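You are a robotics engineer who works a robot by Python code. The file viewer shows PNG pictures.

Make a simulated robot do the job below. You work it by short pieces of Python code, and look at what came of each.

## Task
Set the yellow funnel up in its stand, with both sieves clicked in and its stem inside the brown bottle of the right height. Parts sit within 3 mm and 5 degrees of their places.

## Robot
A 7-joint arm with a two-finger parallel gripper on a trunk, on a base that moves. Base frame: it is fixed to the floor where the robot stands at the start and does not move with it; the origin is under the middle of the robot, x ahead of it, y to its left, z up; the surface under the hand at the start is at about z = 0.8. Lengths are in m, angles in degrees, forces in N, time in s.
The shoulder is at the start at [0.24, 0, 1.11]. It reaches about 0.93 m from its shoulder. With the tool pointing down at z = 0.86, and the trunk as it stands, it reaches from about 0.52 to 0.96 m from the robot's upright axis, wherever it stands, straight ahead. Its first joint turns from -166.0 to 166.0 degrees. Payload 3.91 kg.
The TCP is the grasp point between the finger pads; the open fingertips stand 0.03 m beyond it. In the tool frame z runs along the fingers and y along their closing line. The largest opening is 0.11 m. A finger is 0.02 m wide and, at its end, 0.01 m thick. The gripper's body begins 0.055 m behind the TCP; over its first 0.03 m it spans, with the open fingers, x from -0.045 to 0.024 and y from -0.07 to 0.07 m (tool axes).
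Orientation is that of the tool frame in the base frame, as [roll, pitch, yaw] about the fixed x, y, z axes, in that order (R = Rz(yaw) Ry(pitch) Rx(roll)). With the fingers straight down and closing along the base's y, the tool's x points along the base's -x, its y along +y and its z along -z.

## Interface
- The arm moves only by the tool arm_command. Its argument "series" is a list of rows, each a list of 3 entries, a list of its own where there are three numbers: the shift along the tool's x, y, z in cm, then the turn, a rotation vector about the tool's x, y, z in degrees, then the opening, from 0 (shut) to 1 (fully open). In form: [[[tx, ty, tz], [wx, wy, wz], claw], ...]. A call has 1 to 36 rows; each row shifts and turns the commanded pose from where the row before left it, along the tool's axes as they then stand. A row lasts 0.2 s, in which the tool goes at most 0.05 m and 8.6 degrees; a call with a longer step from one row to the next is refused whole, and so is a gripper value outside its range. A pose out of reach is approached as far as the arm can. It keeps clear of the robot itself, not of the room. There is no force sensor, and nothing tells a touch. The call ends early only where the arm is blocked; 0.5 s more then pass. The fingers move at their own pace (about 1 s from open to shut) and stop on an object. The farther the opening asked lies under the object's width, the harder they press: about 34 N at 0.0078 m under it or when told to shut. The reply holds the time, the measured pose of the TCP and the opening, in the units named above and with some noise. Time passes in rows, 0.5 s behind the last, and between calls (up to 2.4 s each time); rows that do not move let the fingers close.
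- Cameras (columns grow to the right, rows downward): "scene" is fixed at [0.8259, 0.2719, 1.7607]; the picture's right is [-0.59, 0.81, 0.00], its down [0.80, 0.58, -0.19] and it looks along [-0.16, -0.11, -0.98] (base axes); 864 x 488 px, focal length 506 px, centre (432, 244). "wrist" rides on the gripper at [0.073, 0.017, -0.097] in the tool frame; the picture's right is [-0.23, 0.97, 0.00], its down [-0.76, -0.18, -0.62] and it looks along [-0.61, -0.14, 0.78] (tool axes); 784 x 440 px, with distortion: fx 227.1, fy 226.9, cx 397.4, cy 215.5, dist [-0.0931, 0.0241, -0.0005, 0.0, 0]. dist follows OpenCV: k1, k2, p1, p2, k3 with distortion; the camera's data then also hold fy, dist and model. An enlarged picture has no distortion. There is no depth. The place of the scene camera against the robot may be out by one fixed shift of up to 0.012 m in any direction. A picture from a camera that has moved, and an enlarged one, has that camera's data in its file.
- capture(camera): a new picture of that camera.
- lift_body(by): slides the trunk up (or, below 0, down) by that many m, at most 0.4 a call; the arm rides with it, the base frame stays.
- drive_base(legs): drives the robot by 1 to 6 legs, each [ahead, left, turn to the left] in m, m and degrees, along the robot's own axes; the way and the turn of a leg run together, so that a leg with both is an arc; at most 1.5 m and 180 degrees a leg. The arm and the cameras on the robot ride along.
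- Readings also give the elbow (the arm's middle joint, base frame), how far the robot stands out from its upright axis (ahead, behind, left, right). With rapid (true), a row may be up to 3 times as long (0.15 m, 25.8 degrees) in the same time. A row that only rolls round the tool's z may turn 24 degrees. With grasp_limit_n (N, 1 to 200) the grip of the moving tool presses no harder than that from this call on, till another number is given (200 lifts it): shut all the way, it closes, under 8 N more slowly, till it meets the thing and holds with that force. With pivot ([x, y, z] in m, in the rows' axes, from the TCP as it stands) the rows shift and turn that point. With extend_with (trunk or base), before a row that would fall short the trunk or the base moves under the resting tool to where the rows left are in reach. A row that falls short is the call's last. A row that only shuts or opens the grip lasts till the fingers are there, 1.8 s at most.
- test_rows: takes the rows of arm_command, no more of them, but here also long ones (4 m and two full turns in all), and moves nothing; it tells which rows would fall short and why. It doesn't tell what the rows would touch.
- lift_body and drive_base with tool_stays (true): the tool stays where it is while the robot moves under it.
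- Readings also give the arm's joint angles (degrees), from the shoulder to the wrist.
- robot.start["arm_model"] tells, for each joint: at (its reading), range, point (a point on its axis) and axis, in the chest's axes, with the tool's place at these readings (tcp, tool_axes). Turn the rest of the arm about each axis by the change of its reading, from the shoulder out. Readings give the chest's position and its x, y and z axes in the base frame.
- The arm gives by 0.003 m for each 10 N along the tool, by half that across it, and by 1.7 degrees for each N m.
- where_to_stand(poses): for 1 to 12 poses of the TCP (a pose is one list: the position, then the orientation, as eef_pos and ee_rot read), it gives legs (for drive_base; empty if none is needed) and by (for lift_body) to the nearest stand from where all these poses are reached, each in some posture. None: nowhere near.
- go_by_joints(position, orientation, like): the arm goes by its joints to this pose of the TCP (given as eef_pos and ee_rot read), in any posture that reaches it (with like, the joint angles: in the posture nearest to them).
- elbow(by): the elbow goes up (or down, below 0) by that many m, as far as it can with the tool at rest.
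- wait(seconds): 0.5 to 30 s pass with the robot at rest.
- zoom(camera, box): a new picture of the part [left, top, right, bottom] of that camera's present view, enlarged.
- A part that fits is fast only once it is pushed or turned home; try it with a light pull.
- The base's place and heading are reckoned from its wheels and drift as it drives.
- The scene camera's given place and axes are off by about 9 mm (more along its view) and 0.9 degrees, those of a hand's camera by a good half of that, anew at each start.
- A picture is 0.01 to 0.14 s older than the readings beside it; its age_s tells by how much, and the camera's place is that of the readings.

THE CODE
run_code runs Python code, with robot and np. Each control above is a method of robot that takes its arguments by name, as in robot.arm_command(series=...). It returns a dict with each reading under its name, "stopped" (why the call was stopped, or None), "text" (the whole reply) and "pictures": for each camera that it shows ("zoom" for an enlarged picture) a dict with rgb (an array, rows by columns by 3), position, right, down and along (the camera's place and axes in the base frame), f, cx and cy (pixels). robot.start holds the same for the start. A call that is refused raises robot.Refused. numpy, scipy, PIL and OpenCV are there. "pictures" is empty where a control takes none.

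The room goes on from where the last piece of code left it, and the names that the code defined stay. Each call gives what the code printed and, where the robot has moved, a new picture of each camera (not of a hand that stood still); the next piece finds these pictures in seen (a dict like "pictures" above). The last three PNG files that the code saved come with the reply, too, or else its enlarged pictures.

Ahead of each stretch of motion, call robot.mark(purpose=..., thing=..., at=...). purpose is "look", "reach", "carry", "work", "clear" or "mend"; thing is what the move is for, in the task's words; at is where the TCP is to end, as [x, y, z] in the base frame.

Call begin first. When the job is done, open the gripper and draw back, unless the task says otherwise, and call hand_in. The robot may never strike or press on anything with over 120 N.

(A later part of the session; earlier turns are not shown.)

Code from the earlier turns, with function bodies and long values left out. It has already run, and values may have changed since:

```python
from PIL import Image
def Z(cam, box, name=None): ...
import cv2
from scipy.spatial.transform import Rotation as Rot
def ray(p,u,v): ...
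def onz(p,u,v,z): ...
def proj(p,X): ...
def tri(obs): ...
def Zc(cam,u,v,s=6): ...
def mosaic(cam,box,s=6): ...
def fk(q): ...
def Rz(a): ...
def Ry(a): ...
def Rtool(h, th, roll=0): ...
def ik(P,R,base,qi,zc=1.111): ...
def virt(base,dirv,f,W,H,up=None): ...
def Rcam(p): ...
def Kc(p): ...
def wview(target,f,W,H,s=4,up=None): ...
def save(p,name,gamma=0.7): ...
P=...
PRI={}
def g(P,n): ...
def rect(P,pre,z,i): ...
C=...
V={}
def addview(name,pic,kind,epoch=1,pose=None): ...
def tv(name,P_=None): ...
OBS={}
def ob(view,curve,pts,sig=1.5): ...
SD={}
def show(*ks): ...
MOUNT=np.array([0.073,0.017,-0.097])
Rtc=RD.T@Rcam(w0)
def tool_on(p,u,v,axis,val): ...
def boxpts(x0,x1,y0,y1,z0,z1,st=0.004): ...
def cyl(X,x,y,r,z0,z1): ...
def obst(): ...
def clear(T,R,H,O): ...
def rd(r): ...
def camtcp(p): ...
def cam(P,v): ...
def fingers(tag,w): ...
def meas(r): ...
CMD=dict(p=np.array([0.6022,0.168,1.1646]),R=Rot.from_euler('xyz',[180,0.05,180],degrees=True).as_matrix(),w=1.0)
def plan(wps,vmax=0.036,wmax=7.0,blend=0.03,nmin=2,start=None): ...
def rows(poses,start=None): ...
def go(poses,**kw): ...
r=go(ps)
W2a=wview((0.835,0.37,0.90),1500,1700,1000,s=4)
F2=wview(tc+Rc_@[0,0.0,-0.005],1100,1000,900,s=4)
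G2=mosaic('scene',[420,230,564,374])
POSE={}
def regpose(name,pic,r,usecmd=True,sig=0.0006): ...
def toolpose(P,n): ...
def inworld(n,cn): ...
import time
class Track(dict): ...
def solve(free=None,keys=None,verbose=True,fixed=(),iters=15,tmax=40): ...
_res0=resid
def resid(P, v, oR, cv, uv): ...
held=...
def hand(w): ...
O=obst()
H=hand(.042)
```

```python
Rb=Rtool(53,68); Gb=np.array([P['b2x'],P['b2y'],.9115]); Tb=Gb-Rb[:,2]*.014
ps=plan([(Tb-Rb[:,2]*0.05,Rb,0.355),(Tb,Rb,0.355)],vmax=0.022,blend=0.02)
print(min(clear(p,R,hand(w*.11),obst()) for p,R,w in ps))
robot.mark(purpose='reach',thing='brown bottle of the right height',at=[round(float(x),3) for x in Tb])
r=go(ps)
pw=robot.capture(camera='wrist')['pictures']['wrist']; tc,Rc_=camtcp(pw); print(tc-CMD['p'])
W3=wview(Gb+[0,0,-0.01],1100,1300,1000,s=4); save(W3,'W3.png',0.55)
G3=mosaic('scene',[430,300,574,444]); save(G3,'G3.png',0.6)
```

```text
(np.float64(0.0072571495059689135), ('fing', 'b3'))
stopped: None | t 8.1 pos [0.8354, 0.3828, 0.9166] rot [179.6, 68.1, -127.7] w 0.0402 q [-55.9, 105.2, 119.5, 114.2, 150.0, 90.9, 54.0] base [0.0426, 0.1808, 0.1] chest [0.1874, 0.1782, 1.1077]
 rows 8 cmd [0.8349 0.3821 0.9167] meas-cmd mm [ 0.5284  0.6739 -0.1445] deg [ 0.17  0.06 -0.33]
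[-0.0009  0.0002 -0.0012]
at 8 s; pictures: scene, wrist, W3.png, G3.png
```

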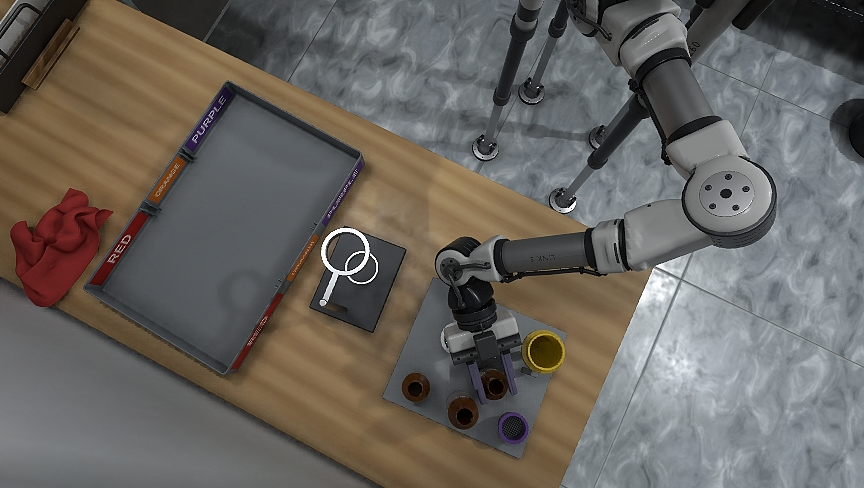

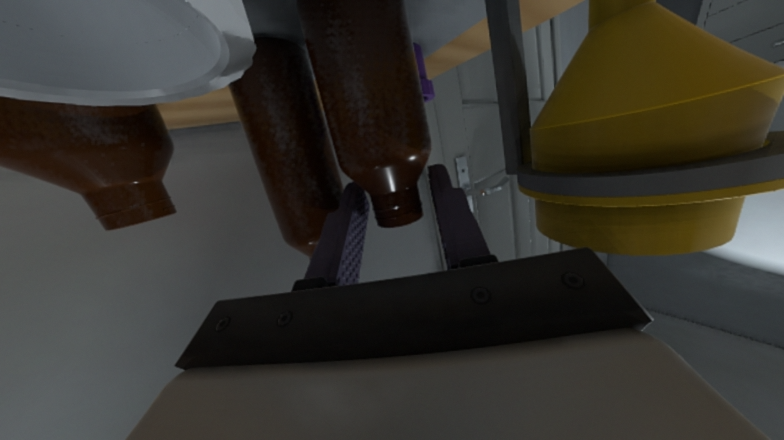

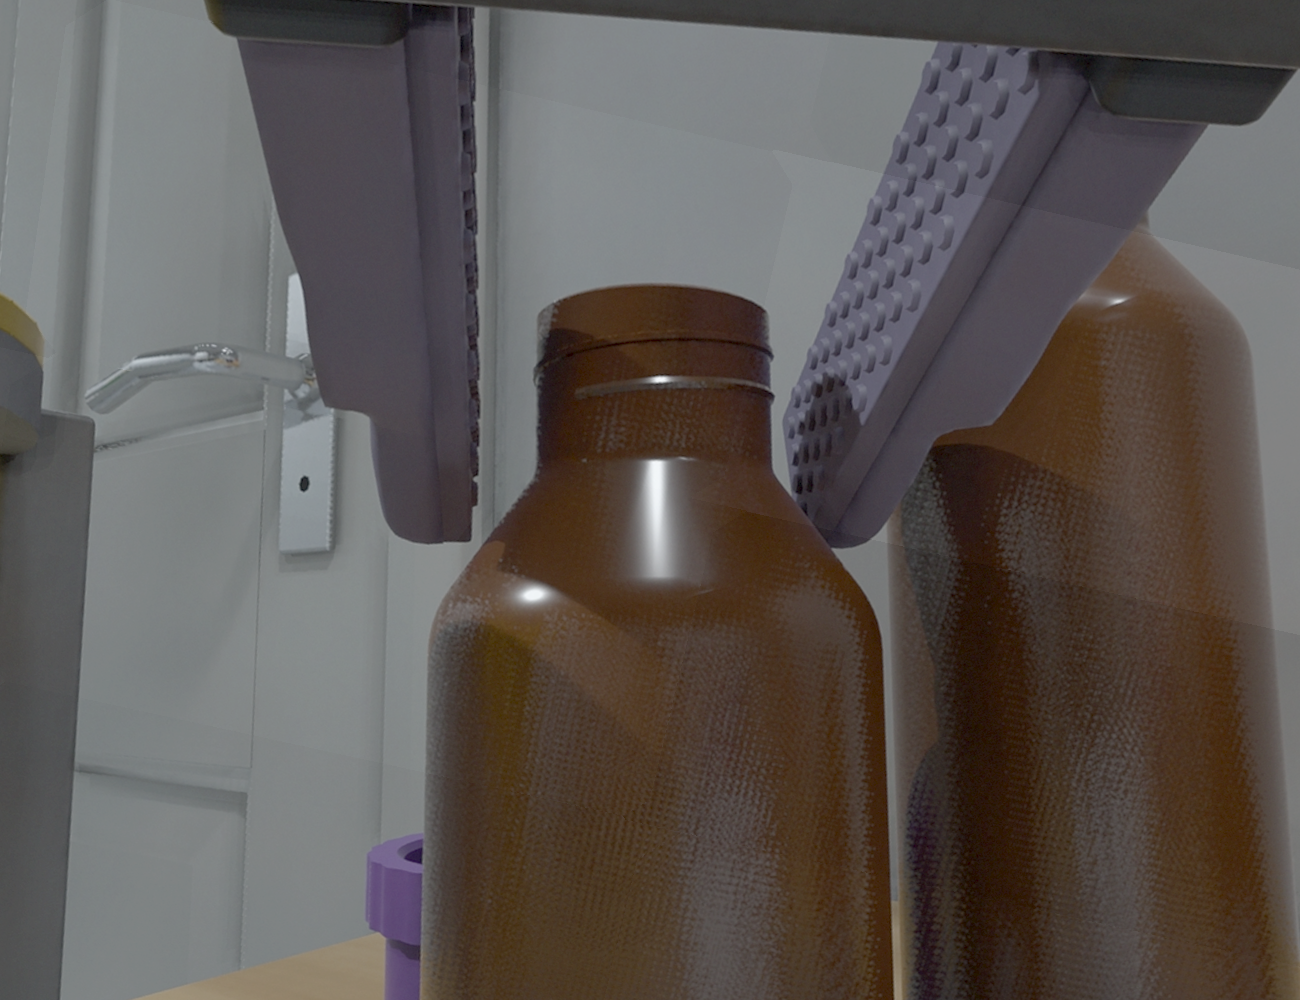

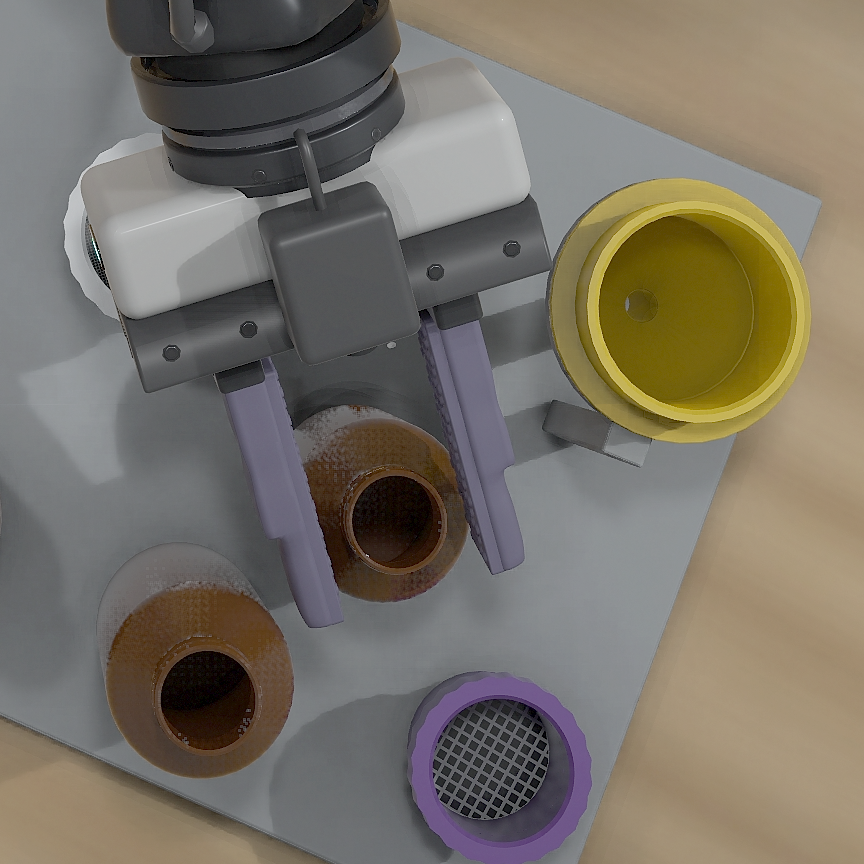

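```python
regpose('W3',W3,r); addview('W3a',W3,'wrist',1,'W3'); addview('G3',G3,'scene'); addview('F3',W3,'tool')
for c,pts in {'b2_m':[(655,284),(580,293),(735,295)],'b2_neck':[(538,420),(538,450),(771,425),(771,450)],'b2_body':[(428,680),(421,980),(883,700),(892,980)],'b2_nb':[(655,459)],
  'b3_body':[(1254,400),(1295,960),(902,980)],'p_sk':[(385,970)]}.items(): ob('W3a',c,pts,3)
fingers('3',.0402)
for c,pts in {'tipLn3':[(470,541)],'tipRf3':[(783,418)],'bdedge':[(420,3),(850,37),(1290,69)]}.items(): ob('F3',c,pts,2)
for c,pts in {'tipLf3':[(491,574)],'tipRf3':[(344,622)],'scrB1':[(512,248)],'scrB2':[(435,271)],'scrB3':[(249,329)],'scrB4':[(171,353)]}.items(): ob('G3',inworld('W3',c),pts,1.5)
solve(); show('sx','sy','ring_z','base_z','mat_z','b2x','b2y','b2_top','b2_n','fx','fy','f_top','wx','wy','w_top','px','py','p_top','pad_z','pad_d','pad_a','wr_tx','wr_ty','wr_tz')
tp,tR=toolpose(P,'W3'); Gt=tR.T@(np.array([P['b2x'],P['b2y'],.9115])-tp); print('neck in tool',Gt)
robot.mark(purpose='reach',thing='brown bottle of the right height',at=[round(float(x),3) for x in Tb])
if abs(Gt[1])<0.0015:
    r=go([(CMD['p'],CMD['R'],0.0)])
```

```text
cost 108.1 n 371 iters 5 time 3.7
worst(px): [(('F2', 'edgRf2'), 6.5), (('F3', 'tipLn3'), 6.1), (('G3', 'tipLf3@W3'), 4.5), (('F3', 'tipRf3'), 5.7), (('W0a', 'mat1'), 5.6), (('FL0', 'tipLf0'), 4.2), (('G3', 'tipRf3@W3'), 3.1), (('G2', 'tipLf2@W2'), 2.9), (('W1a', 'b1_b'), 3.8), (('W0a', 'b3_b'), 3.7)]
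sx=0.8132(0.8), sy=0.0755(0.9), ring_z=0.9950(0.9), base_z=0.8100(1.1), mat_z=0.8084(0.9), b2x=0.8416(0.7), b2y=0.3911(0.8), b2_top=0.9200(0.7), b2_n=0.9013(0.7), fx=0.7487(0.6), fy=0.4233(0.8), f_top=0.9296(0.7), wx=0.8146(0.7), wy=0.2977(0.7), w_top=0.8541(0.8), px=0.8808(0.8), py=0.4660(0.9), p_top=0.8463(0.9), pad_z=0.0307(0.9), pad_d=0.0023(0.1), pad_a=0.0098(0.1), wr_tx=0.0000(0.2), wr_ty=-0.0033(0.6), wr_tz=0.0019(0.7)
neck in tool [ 0.     -0.      0.0113]
stopped: None | t 9.1 pos [0.835, 0.3824, 0.9179] rot [179.9, 68.4, -127.5] w 0.026 q [-55.9, 105.4, 119.4, 114.2, 150.1, 91.1, 54.0] base [0.0426, 0.1808, 0.1] chest [0.187, 0.1782, 1.1078]
 rows 1 cmd [0.8349 0.3821 0.9167] meas-cmd mm [0.1284 0.2739 1.1555] deg [ 0.34 -0.21 -0.41]
at 9 s; pictures: scene, wrist
```

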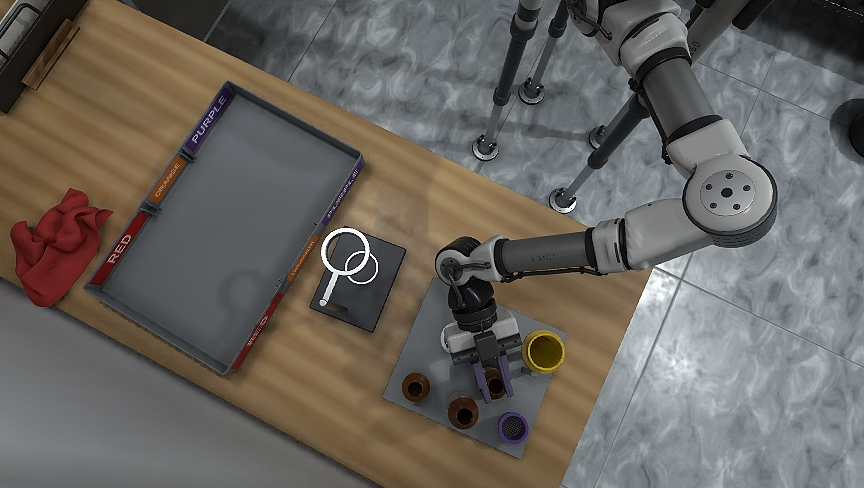

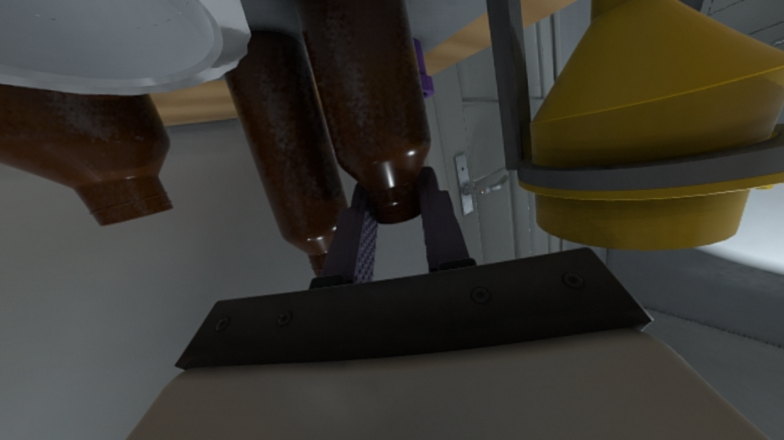

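```python
P.update(wd2=.042,wd3=.0402); PRI.update(wd2=(.0418,.001),wd3=(.0392,.001))
def fingers(tag,w):
    for s,n in((1,'L'),(-1,'R')):
        for e,m in((1,'n'),(-1,'f')):
            C[f'tip{n}{m}{tag}']=('p',lambda P,s=s,e=e:np.array([e*P['pad_a'],s*(g(P,w)/2+P['pad_d']),P['pad_z']]))
            C[f'edg{n}{m}{tag}']=('l',lambda P,s=s,e=e:(np.array([e*P['pad_a'],s*(g(P,w)/2+P['pad_d']),P['pad_z']]),np.array([e*P['pad_a'],s*(g(P,w)/2+P['pad_d']),-.05])))
fingers('2','wd2'); fingers('3','wd3')
for n,t in(('W2','2'),('W3','3')):
    for c in('tipLf','tipRf'): inworld(n,c+t)
solve(); show('sx','sy','ring_z','ring_zb','base_z','seat_z','mat_z','b2x','b2y','b2_top','b2_n','b_r','fx','fy','f_top','wx','wy','w_top','px','py','p_top','pad_z','pad_d','wd2','wd3')
print('tray wall',tri([(tv('S0'),88,108),(tv('W1b'),811,518)]),tri([(tv('S0'),130,38),(tv('W1b'),858,577)]))
def cylpts(r,z0,z1,n=24):
    a=np.linspace(0,2*np.pi,n,endpoint=False)
    return np.array([[r*np.cos(t),r*np.sin(t),z] for z in np.linspace(z0,z1,max(2,int((z1-z0)/.008))) for t in a])
Tg,Rg=CMD['p'].copy(),CMD['R'].copy()
B0=np.array([P['b2x'],P['b2y'],P['mat_z']])
Bt=Rg.T@(B0-Tg)   # bottle's foot in the tool frame
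Hb=hand(.026); Hb['bottle']=(np.vstack([cylpts(.025,0,.08),cylpts(.0135,.08,.112)])+B0-Tg)@Rg
def atB(x,y,z,h):
    R=Rtool(h,68); return np.array([x,y,z])-R@Bt,R,0.0
m=P['mat_z']; hov=P['seat_z']+.008
wps=[atB(B0[0]-.003,B0[1]-.002,m+.068,53),atB(.795,.225,m+.068,28),atB(.785,.15,hov+.004,14),atB(P['sx'],P['sy'],hov,12)]
ps=plan(wps,vmax=0.028,blend=0.02)
O=obst(); O['seat']=[(P['sx'],P['sy'],P['seat_ro'],.8,P['seat_z'])]
for p,R,w in ps:
    c=clear(p,R,Hb,O); print(p,round(float(c[0])*1000,1),c[1])
print(robot.test_rows(series=rows(ps))['text'])
```

```text
cost 66.2 n 371 iters 3 time 8.7
worst(px): [(('W0a', 'mat1'), 5.3), (('W1a', 'b1_b'), 3.8), (('FL0', 'tipLf0'), 3.5), (('W0a', 'b3_b'), 3.4), (('FR0', 'bdedge'), 3.1), (('W0a', 'b2_b'), 3.1), (('S0', 'mat1'), 2.6), (('W0a', 'f_colb'), 2.5), (('W1b', 'seat_ob'), 2.4), (('W0a', 'b3_body'), 2.3)]
sx=0.8124(0.8), sy=0.0769(0.9), ring_z=0.9957(0.9), ring_zb=0.9837(1.0), base_z=0.8119(1.2), seat_z=0.8196(1.2), mat_z=0.8102(0.9), b2x=0.8408(0.7), b2y=0.3900(0.8), b2_top=0.9210(0.7), b2_n=0.9025(0.7), b_r=0.0247(0.1), fx=0.7487(0.6), fy=0.4220(0.8), f_top=0.9307(0.7), wx=0.8139(0.7), wy=0.2973(0.7), w_top=0.8557(0.8), px=0.8796(0.8), py=0.4642(0.9), p_top=0.8478(0.9), pad_z=0.0294(0.9), pad_d=0.0012(0.2), wd2=0.0444(0.3), wd3=0.0394(0.4)
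tray wall (array([ 0.8148, -0.0262,  0.8489]), [0.0002, 0.0002]) (array([ 0.7898, -0.0298,  0.8472]), [0.0001, 0.0001])
[0.8347 0.382  0.9216] 3.1 ('bottle', 'mat')
[0.8337 0.3813 0.9434] 13.9 ('fing', 'b3')
[0.8324 0.38   0.9694] 19.0 ('bottle', 'b3')
[0.8283 0.3676 0.9835] 20.8 ('bottle', 'b3')
[0.8213 0.3431 0.9847] 22.5 ('bottle', 'w')
[0.814  0.3176 0.9847] 22.5 ('bottle', 'w')
[0.8067 0.292  0.9847] 22.5 ('bottle', 'w')
[0.7994 0.2664 0.9847] 22.5 ('bottle', 'w')
[0.7922 0.2408 0.9847] 22.5 ('bottle', 'w')
[0.7861 0.2163 0.9802] 30.6 ('bottle', 'w')
[0.7823 0.1936 0.9676] 32.1 ('body', 'ring')
[0.779  0.1714 0.9534] 24.8 ('body', 'ring')
[0.7779 0.1487 0.9415] 23.0 ('bottle', 'mat')
[0.7841 0.1245 0.9369] 10.7 ('bottle', 'seat')
[0.7935 0.0996 0.9355] 9.4 ('bottle', 'seat')
[0.8011 0.0793 0.9344] 7.6 ('body', 'ring')
[0.8028 0.0749 0.9342] 7.0 ('body', 'ring')
every row is in reach
at 9 s; pictures: scene, wrist
```

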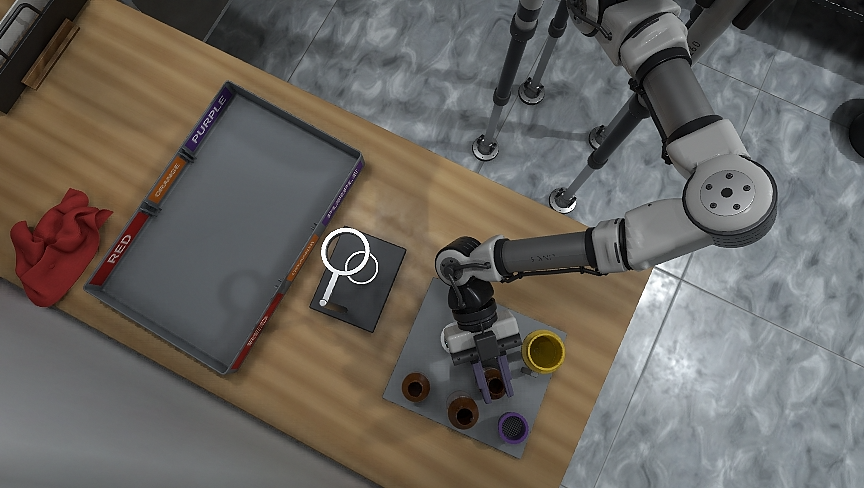

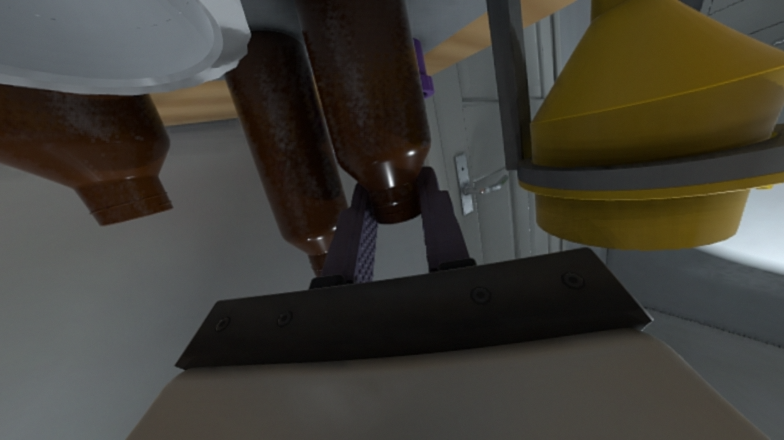

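```python
ps=plan(wps[:3],vmax=0.028,blend=0.02)
robot.mark(purpose='carry',thing='brown bottle of the right height',at=[0.803,0.075,0.918])
r=go(ps)
pw=robot.capture(camera='wrist')['pictures']['wrist']; tc,Rc_=camtcp(pw); print(tc-CMD['p'])
W4=wview((0.815,0.11,0.91),800,1400,1000,s=3); save(W4,'W4.png',0.55)
G4=mosaic('scene',[305,180,449,342]); save(G4,'G4.png',0.6)
```

```text
stopped: None | t 12.4 pos [0.7774, 0.1469, 0.9388] rot [179.5, 67.9, -166.6] w 0.0261 q [-45.5, 108.9, 117.5, 137.3, 161.5, 88.6, 55.7] base [0.0426, 0.1808, 0.1] chest [0.1867, 0.1791, 1.1093]
 rows 14 cmd [0.7755 0.1476 0.9382] meas-cmd mm [ 1.9451 -0.6873  0.6414] deg [ 0.16  0.14 -0.14]
[0.001 0.002 0.001]
at 12 s; pictures: scene, wrist, W4.png, G4.png
```

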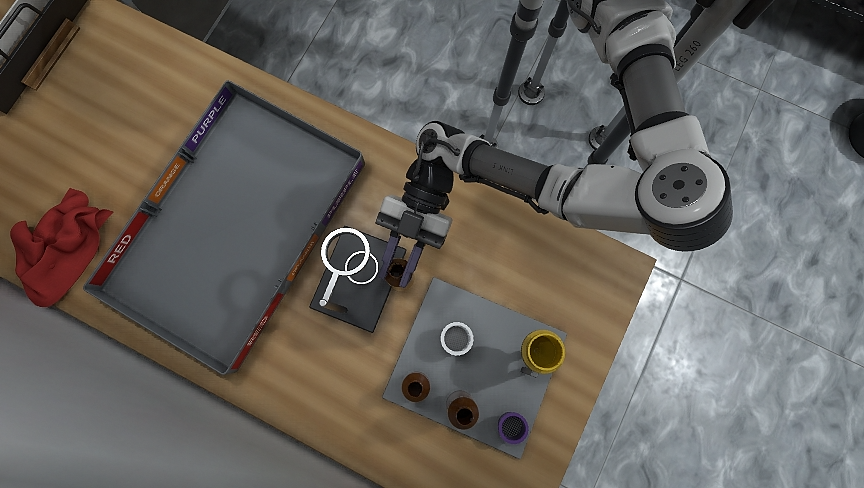

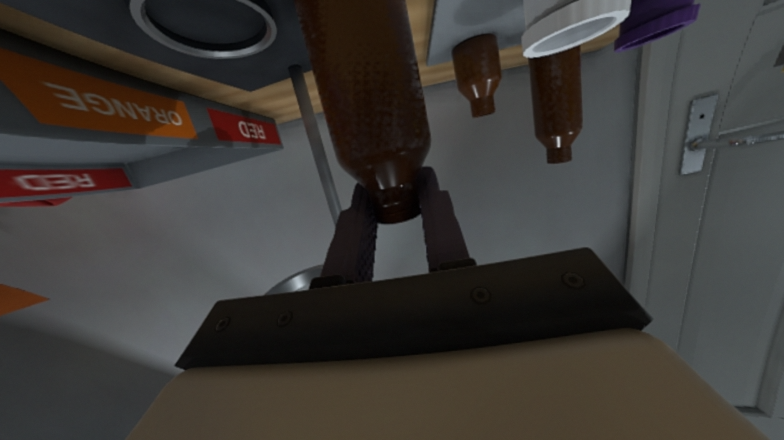

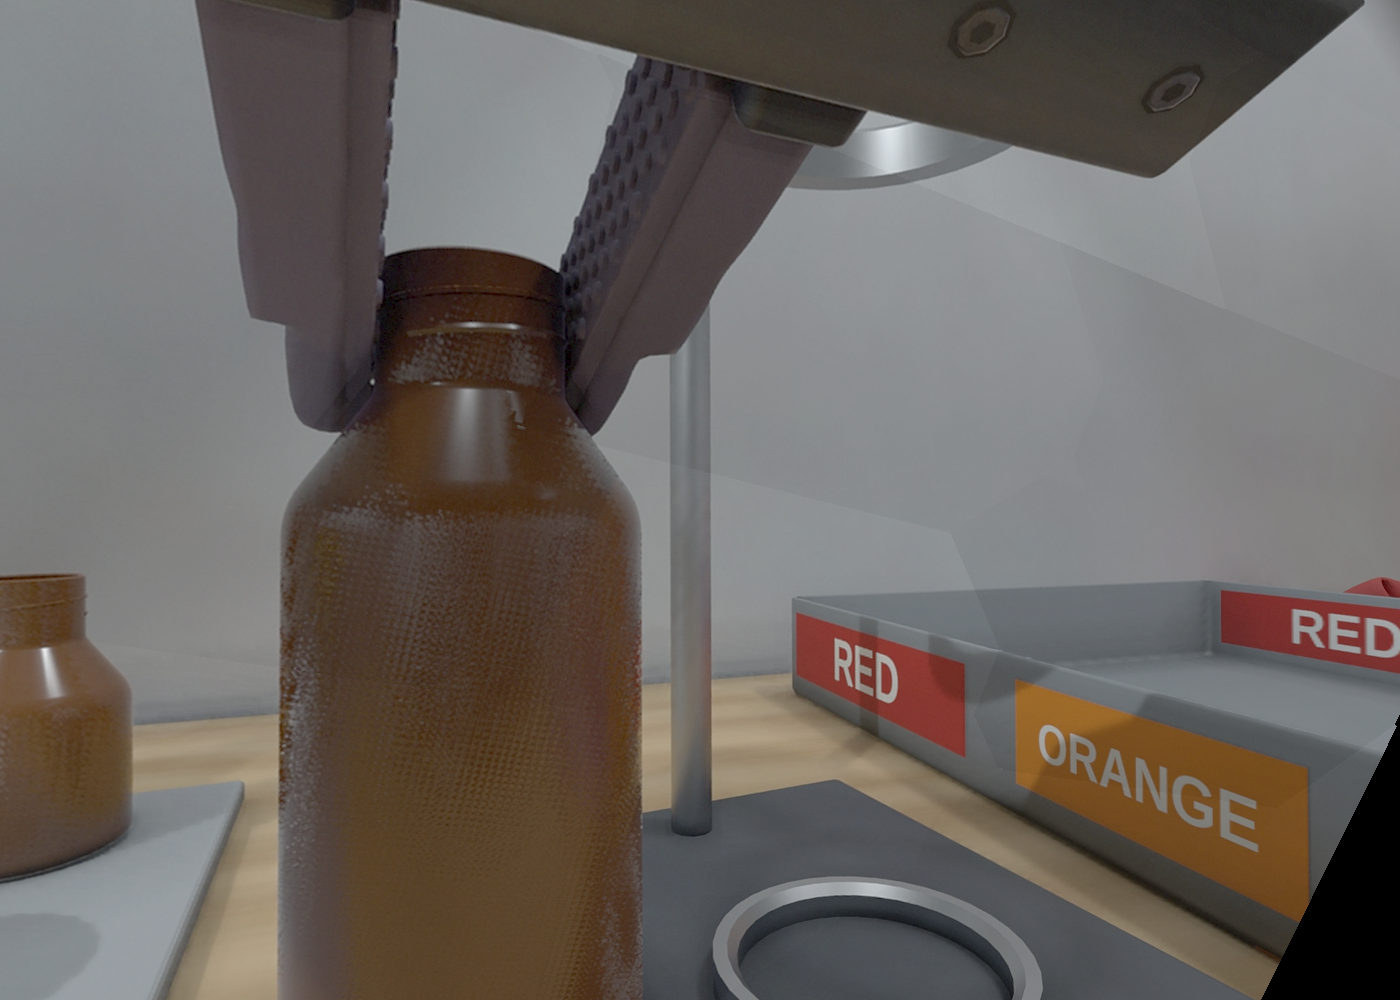

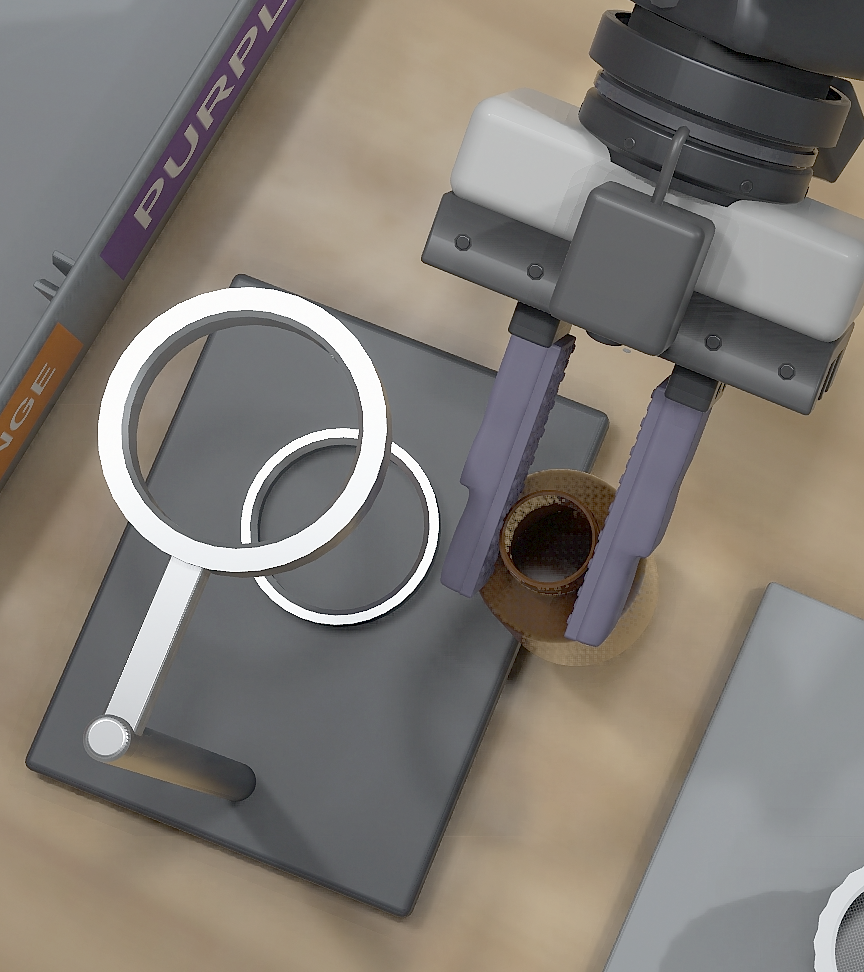

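```python
regpose('W4',W4,r); addview('W4a',W4,'wrist',1,'W4'); addview('G4',G4,'scene')
def held(tag,x,y,z):
    P.update({tag+'x':x,tag+'y':y,tag+'z':z,tag+'a':0.,tag+'b':0.})
    def fr(P):
        R=Rot.from_rotvec([P[tag+'a'],P[tag+'b'],0]).as_matrix(); return np.array([P[tag+'x'],P[tag+'y'],P[tag+'z']]),R
    def circ(name,dz,r):
        def f(P):
            c,R=fr(P); return c+R[:,2]*g(P,dz),R[:,0],R[:,1],g(P,r)
        C[tag+'_'+name]=('C',f); return tag+'_'+name
    def sil(name,r):
        def f(P):
            c,R=fr(P); return c,R[:,2],g(P,r)
        C[tag+'_'+name]=('S',f); return tag+'_'+name
    return fr,circ,sil
fr,circ,sil=held('h4',.786,.15,.83)
circ('m',lambda P:P['b2_top']-P['mat_z'],'b_rm'); circ('nb',lambda P:P['b2_n']-P['mat_z'],'b_rn'); circ('b',0.002,'b_r'); sil('body','b_r')
ob('W4a','h4_m',[(450,246),(400,253),(520,255)],2); ob('W4a','h4_body',[(281,560),(279,750),(278,990),(641,560),(642,750),(643,990)],2); ob('W4a','h4_nb',[(460,382)],3)
ob('G4','h4_m',[(500,541),(549,491),(598,541),(549,591)],1.5); ob('G4','h4_b',[(657,585),(572,666),(632,643)],2)
for c,pts in {'seat_o':[(713,948),(860,877),(1043,985),(770,891),(970,902)],'post':[(670,380),(709,330),(671,810),(711,810)],'base3':[(836,779)],'mat3':[(243,782)],'ring_ob':[(850,190),(960,169)],
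  'b1_m':[(83,576)],'b1_body':[(132,720),(132,810)],'b1_b':[(40,873)]}.items(): ob('W4a',c,pts,2)
for c,pts in {'scrB1':[(786,371)],'scrB2':[(713,342)],'scrB3':[(535,271)],'scrB4':[(462,242)]}.items(): ob('G4',inworld('W4',c),pts,1.5)
solve(); show('h4x','h4y','h4z','h4a','h4b','sx','sy','ring_z','ring_zb','base_z','seat_z','mat_z','b2_top','b_r','fx','fy','f_top','wx','wy','w_top','px','py','p_top','pad_z','pad_d','wd2','wd3')
tp,tR=toolpose(P,'W4'); print('tool-cmd',tp-CMD['p'],'foot by plan',CMD['p']+CMD['R']@Bt)
```

```text
cost 75.1 n 415 iters 3 time 8.6
worst(px): [(('W0a', 'mat1'), 5.3), (('W1a', 'b1_b'), 4.3), (('W0a', 'b3_b'), 3.6), (('W0a', 'b2_b'), 3.5), (('FL0', 'tipLf0'), 3.4), (('FR0', 'bdedge'), 3.3), (('W4a', 'mat3'), 2.9), (('S0', 'mat1'), 2.6), (('W0a', 'f_colb'), 2.4), (('W0a', 'b3_body'), 2.4)]
h4x=0.7835(0.9), h4y=0.1499(0.6), h4z=0.8299(0.9), h4a=-0.0028(3.7), h4b=0.0154(5.9), sx=0.8120(0.7), sy=0.0771(0.6), ring_z=0.9958(0.7), ring_zb=0.9840(0.7), base_z=0.8122(0.9), seat_z=0.8196(0.8), mat_z=0.8099(0.8), b2_top=0.9207(0.6), b_r=0.0248(0.1), fx=0.7488(0.6), fy=0.4222(0.7), f_top=0.9305(0.6), wx=0.8138(0.7), wy=0.2974(0.6), w_top=0.8556(0.7), px=0.8798(0.8), py=0.4643(0.9), p_top=0.8475(0.8), pad_z=0.0297(0.8), pad_d=0.0012(0.2), wd2=0.0444(0.3), wd3=0.0394(0.4)
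tool-cmd [0.0013 0.0002 0.0005] foot by plan [0.785  0.15   0.8316]
at 12 s; pictures: none, as the robot has not moved
```

```python
def grip_from(fr):
    c,Ro=fr(P); return CMD['R'].T@(c-CMD['p']), CMD['R'].T@Ro[:,2]
def pose_for(gr,xyz,Rn):
    ct,at=gr; a=Rn@at; k=np.cross(a,[0,0,1.]); R=Rot.from_rotvec(k).as_matrix()@Rn
    return np.array(xyz)-R@ct,R
gb=grip_from(fr)
Rn=Rtool(12,68)
wps=[(*pose_for(gb,(P['sx'],P['sy'],P['seat_z']+.007),Rn),0.0),(*pose_for(gb,(P['sx'],P['sy'],P['base_z']+.0003),Rn),0.0)]
ps=plan(wps[:1],vmax=0.02)
ps=ps[:-1]+plan(wps,vmax=0.007,blend=0.001,start=dict(p=ps[-2][0],R=ps[-2][1],w=0.))
O=obst(); O['seat']=[(P['sx'],P['sy'],P['seat_ro'],.8,P['seat_z'])]
for p,R,w in ps:
    c=clear(p,R,hand(.026),O); print(p+R@gb[0],round(float(c[0])*1000,1),c[1])
robot.mark(purpose='carry',thing='brown bottle of the right height',at=[round(float(x),3) for x in ps[-1][0]])
r=go(ps)
pw=robot.capture(camera='wrist')['pictures']['wrist']; tc,Rc_=camtcp(pw); print(tc-CMD['p'])
W5=wview((0.812,0.077,0.89),900,1100,1100,s=3); save(W5,'W5.png',0.55)
G5=mosaic('scene',[295,190,439,352]); save(G5,'G5.png',0.6)
```

```text
[0.7848 0.1466 0.8297] 26.1 ('body', 'ring')
[0.7906 0.1317 0.8291] 22.8 ('body', 'ring')
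[0.7977 0.1135 0.8283] 16.7 ('body', 'ring')
[0.8049 0.0953 0.8275] 10.5 ('body', 'ring')
[0.8107 0.0804 0.8268] 8.5 ('body', 'ring')
[0.8111 0.0794 0.8267] 8.4 ('body', 'ring')
[0.812  0.0771 0.8242] 8.2 ('body', 'ring')
[0.812  0.0771 0.8183] 8.2 ('body', 'ring')
[0.812  0.0771 0.8135] 8.2 ('body', 'ring')
[0.812  0.0771 0.8125] 8.3 ('body', 'ring')
stopped: None | t 14.6 pos [0.8021, 0.0757, 0.9229] rot [-179.9, 68.7, -167.9] w 0.0261 q [-33.1, 104.1, 117.8, 128.6, 159.9, 92.0, 56.2] base [0.0426, 0.1808, 0.1] chest [0.1864, 0.1791, 1.1094]
 rows 10 cmd [0.8022 0.0749 0.9206] meas-cmd mm [-0.0962  0.8407  2.3179] deg [-0.02  0.2   0.01]
[-0.0007  0.0012  0.0037]
at 15 s; pictures: scene, wrist, W5.png, G5.png
```

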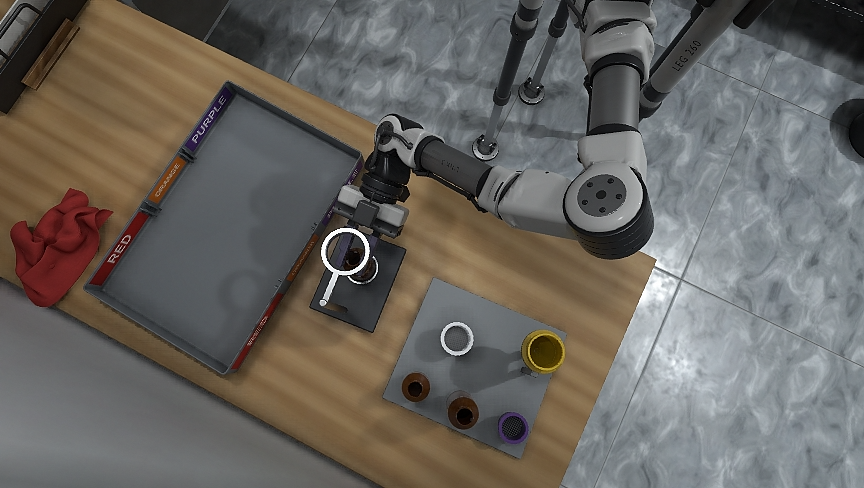

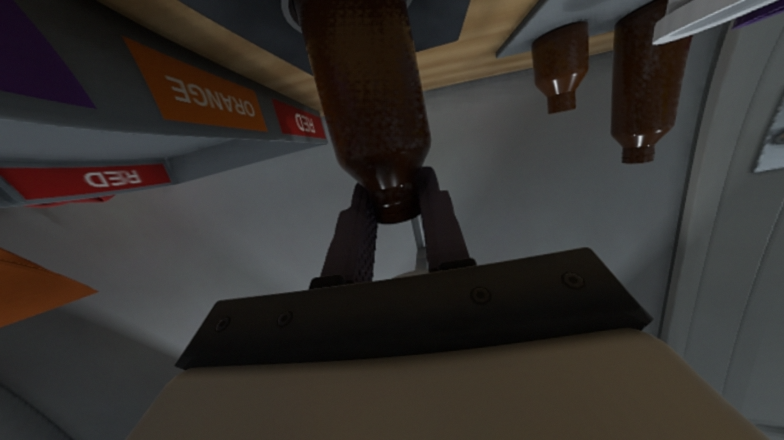

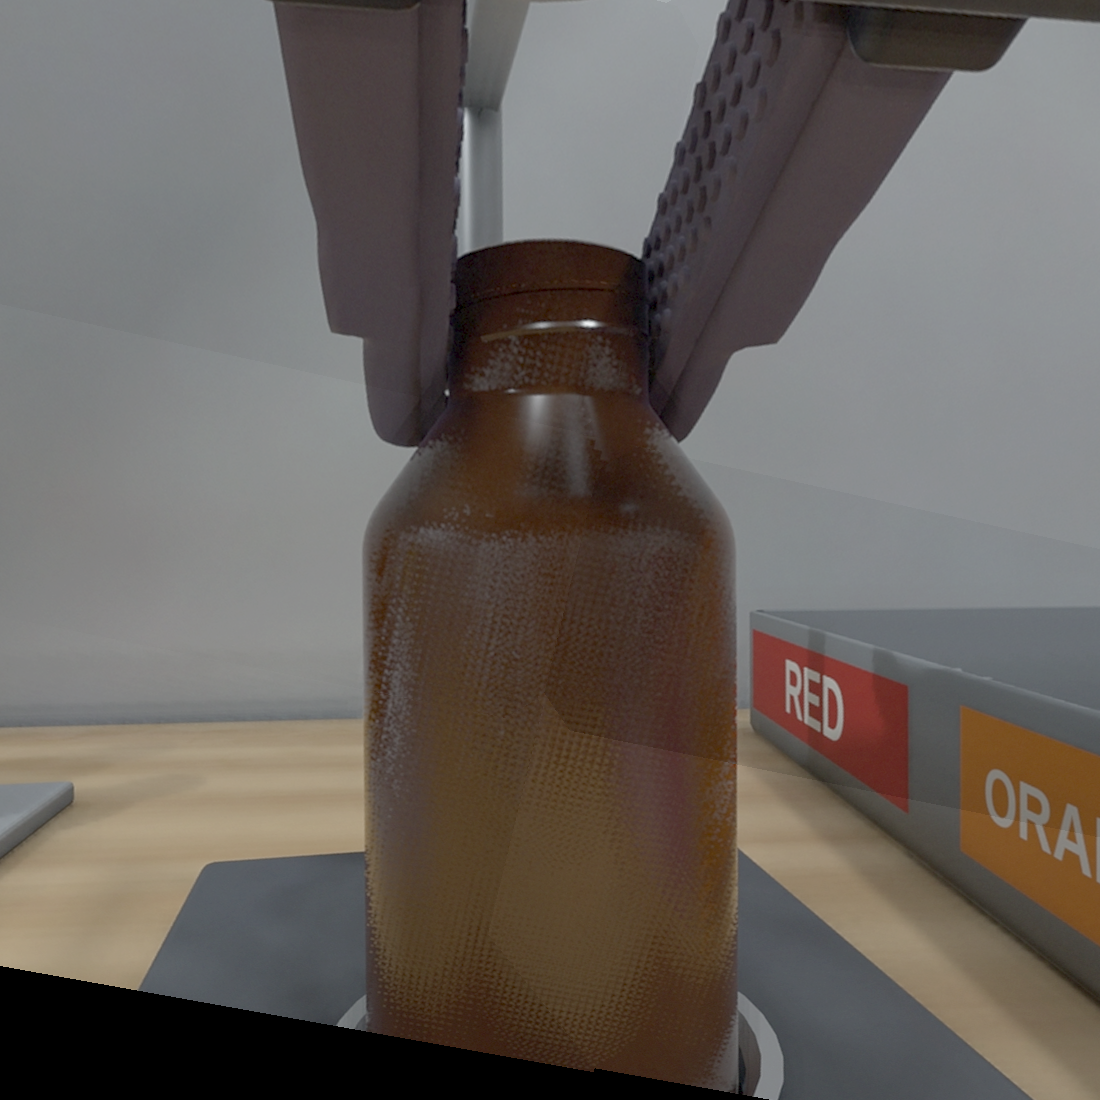

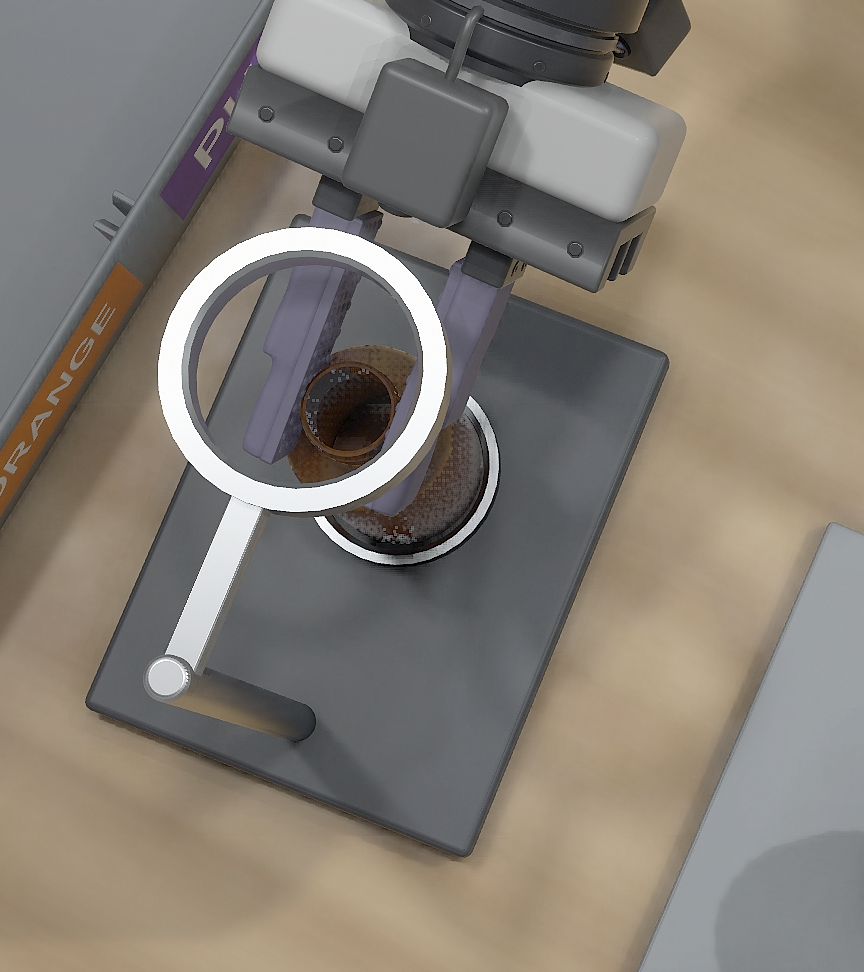

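```python
regpose('W5',W5,r,usecmd=False,sig=0.001); addview('W5a',W5,'wrist',1,'W5'); addview('G5',G5,'scene')
fr5,circ,sil=held('h5',.812,.077,.813)
circ('m',lambda P:P['b2_top']-P['mat_z'],'b_rm'); circ('nb',lambda P:P['b2_n']-P['mat_z'],'b_rn'); circ('b',0.002,'b_r'); sil('body','b_r')
ob('W5a','h5_m',[(555,239),(480,249),(630,254)],2); ob('W5a','h5_body',[(363,580),(364,800),(366,1000),(735,580),(737,800),(739,1000)],2); ob('W5a','h5_nb',[(555,391)],3)
ob('G5','h5_m',[(301,411),(351,362),(345,460)],1.5); ob('G5','h5_b',[(483,475),(455,527)],3)
for c,pts in {'seat_o':[(783,1065),(765,1015),(345,1015)],'post':[(502,200)],'base2':[(205,862)],'mat3':[(73,783)]}.items(): ob('W5a',c,pts,2.5)
for c,pts in {'scrB1':[(575,249)],'scrB2':[(505,218)],'scrB3':[(335,144)],'scrB4':[(266,113)]}.items(): ob('G5',inworld('W5',c),pts,1.5)
solve(); show('h5x','h5y','h5z','h5a','h5b','sx','sy','ring_z','ring_zb','base_z','seat_z','mat_z','b2_top','b_r')
tp,tR=toolpose(P,'W5'); print('tool-cmd',tp-CMD['p'])
```

```text
cost 80.5 n 446 iters 4 time 8.9
worst(px): [(('W0a', 'mat1'), 5.3), (('W1a', 'b1_b'), 4.7), (('W0a', 'b3_b'), 3.9), (('W0a', 'b2_b'), 3.7), (('FR0', 'bdedge'), 3.3), (('FL0', 'tipLf0'), 3.3), (('S0', 'mat1'), 2.6), (('S0', 'base2'), 2.6), (('W4a', 'mat3'), 2.5), (('W0a', 'b3_body'), 2.4)]
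h5x=0.8094(1.2), h5y=0.0771(0.6), h5z=0.8142(0.9), h5a=-0.0028(4.2), h5b=0.0151(9.6), sx=0.8118(0.7), sy=0.0772(0.6), ring_z=0.9959(0.6), ring_zb=0.9841(0.6), base_z=0.8125(0.8), seat_z=0.8199(0.8), mat_z=0.8098(0.8), b2_top=0.9207(0.6), b_r=0.0248(0.1)
tool-cmd [0.0002 0.0006 0.0025]
at 15 s; pictures: none, as the robot has not moved
```

```python
def circ_px(view,x,y,z,r,n=90):
    a=np.linspace(0,2*np.pi,n,endpoint=False); return proj(tv(view),np.c_[x+r*np.cos(a),y+r*np.sin(a),z+0*a])
def crop(view,box,k,name,marks=(),gamma=0.55):
    l,t,rr,b=box; im=V[view]['rgb'][t:b,l:rr]; im=(255*(im/255.)**gamma).astype(np.uint8)
    im=cv2.resize(im,None,fx=k,fy=k,interpolation=cv2.INTER_CUBIC)
    for pts,col in marks:
        for u,v in pts: cv2.circle(im,(int(round((u-l)*k-.5)),int(round((v-t)*k-.5))),1,col,-1)
    Image.fromarray(im).save(name)
crop('G5',(270,330,520,580),4,'c1.png',[(circ_px('G5',P['sx'],P['sy'],.816,P['b_r'],45),(0,255,0)),(circ_px('G5',P['sx'],P['sy'],.814+P['b2_top']-P['mat_z'],P['b_rm'],30),(0,255,255)),(circ_px('G5',P['sx'],P['sy'],P['seat_z'],P['seat_ro'],45),(255,0,0))])
crop('G5',(270,330,520,580),4,'c2.png',gamma=0.45)
```

```text
at 15 s; pictures: c1.png, c2.png
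```

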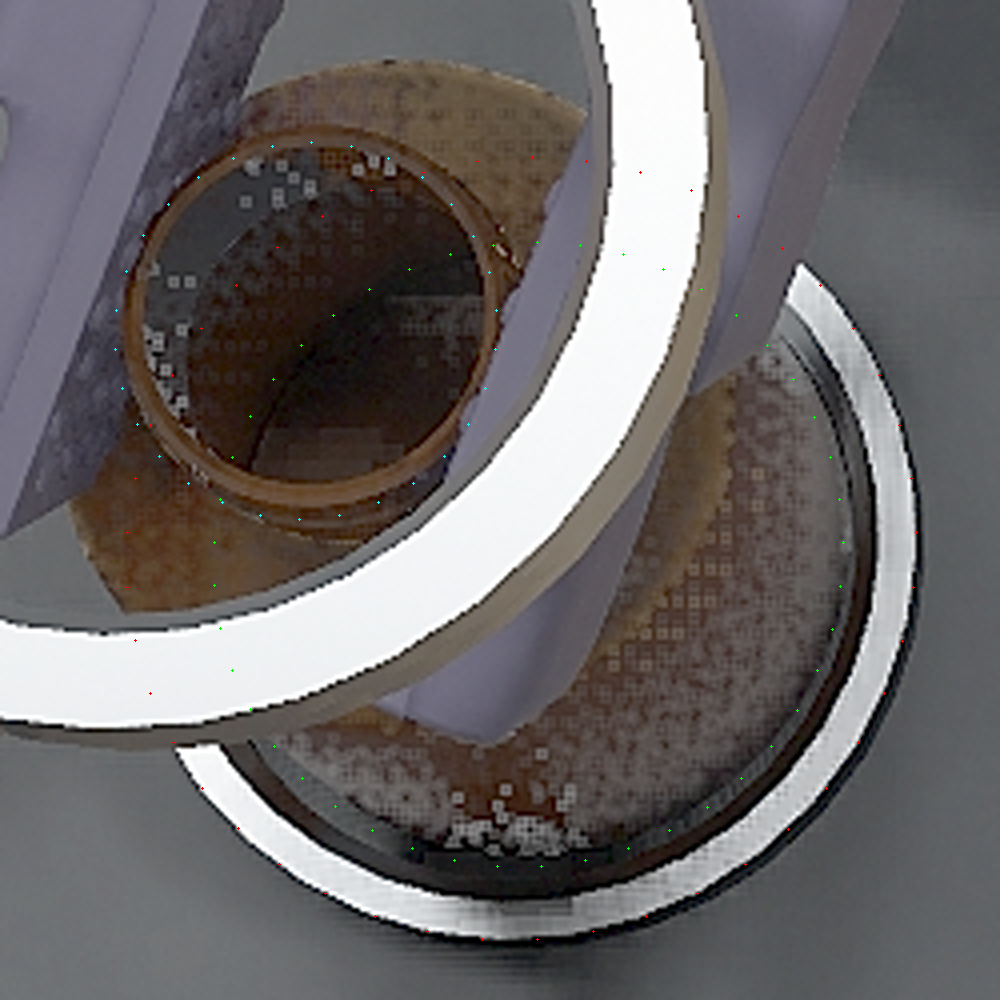

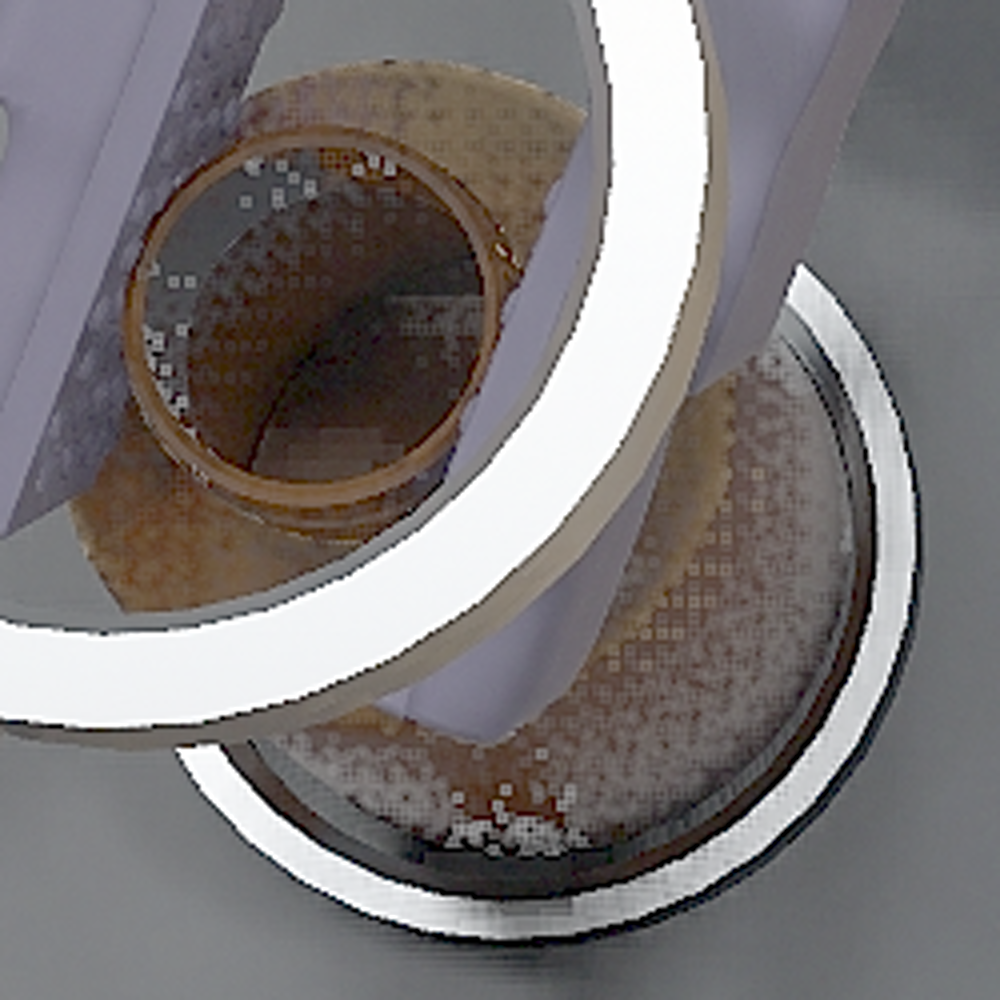

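```python
P['b2x_old'],P['b2y_old']=P['b2x'],P['b2y']
_obst=obst
def obst(skip=()):
    O=_obst(); z=.814-P['mat_z']
    O['b2']=[(.8108,.0775,P['b_r'],.81,P['b2_sh']+z+.003),(.8108,.0775,.018,.81,P['b2_n']+z-.006),(.8108,.0775,.0135,.81,P['b2_top']+z)]
    O['tray']=[(x,-.0262+(x-.8148)*.14-.003,.004,.8,.857) for x in np.arange(.64,1.0,.008)]
    return {k:v for k,v in O.items() if k not in skip}
p0,R0=CMD['p'].copy(),CMD['R'].copy()
op=[(p0+[0,0,.002],R0,0.42)]
Rf=Rtool(13,0); Tf=np.array([P['fx'],P['fy'],P['f_flz']+.003+.030])
back=p0+[0,0,.002]-R0[:,2]*0.075
ps=plan([(back,R0,0.45),(np.array([.705,.20,1.01]),Rtool(13,35),0.6),(Tf+[-.004,-.015,.062],Rf,0.72),(Tf+[0,0,.045],Rf,0.72)],start=dict(p=op[0][0],R=R0,w=.42),blend=0.025)
O=obst()
for p,R,w in op+ps:
    c=clear(p,R,hand(w*.11),O); print(p,round(float(c[0])*1000,1),c[1])
print(robot.test_rows(series=rows(op+ps))['text'])
```

```text
[0.8022 0.0749 0.9226] 7.4 ('fing', 'b2')
[0.7964 0.0736 0.9249] 7.5 ('fing', 'b2')
[0.7706 0.0681 0.9351] 12.2 ('fing', 'b2')
[0.7423 0.0658 0.9474] 34.0 ('fing', 'b2')
[0.729  0.0834 0.9595] 31.0 ('fing', 'ring')
[0.7233 0.111  0.9715] 24.6 ('fing', 'ring')
[0.7176 0.1387 0.9835] 28.1 ('fing', 'ring')
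[0.7119 0.1663 0.9954] 45.3 ('fing', 'ring')
[0.7076 0.1947 1.006 ] 68.0 ('fing', 'ring')
[0.7101 0.2266 1.0095] 92.1 ('fing', 'ring')
[0.7166 0.2605 1.0089] 100.0 ('fing', 'funnel')
[0.7231 0.2944 1.0083] 71.4 ('fing', 'funnel')
[0.7297 0.3283 1.0076] 51.1 ('fing', 'funnel')
[0.7362 0.3622 1.007 ] 44.2 ('fing', 'funnel')
[0.7427 0.3953 1.0046] 42.4 ('fing', 'funnel')
[0.7478 0.4182 0.9938] 32.6 ('fing', 'funnel')
[0.7489 0.4223 0.9892] 29.3 ('fing', 'funnel')
every row is in reach
at 15 s; pictures: scene, wrist
```

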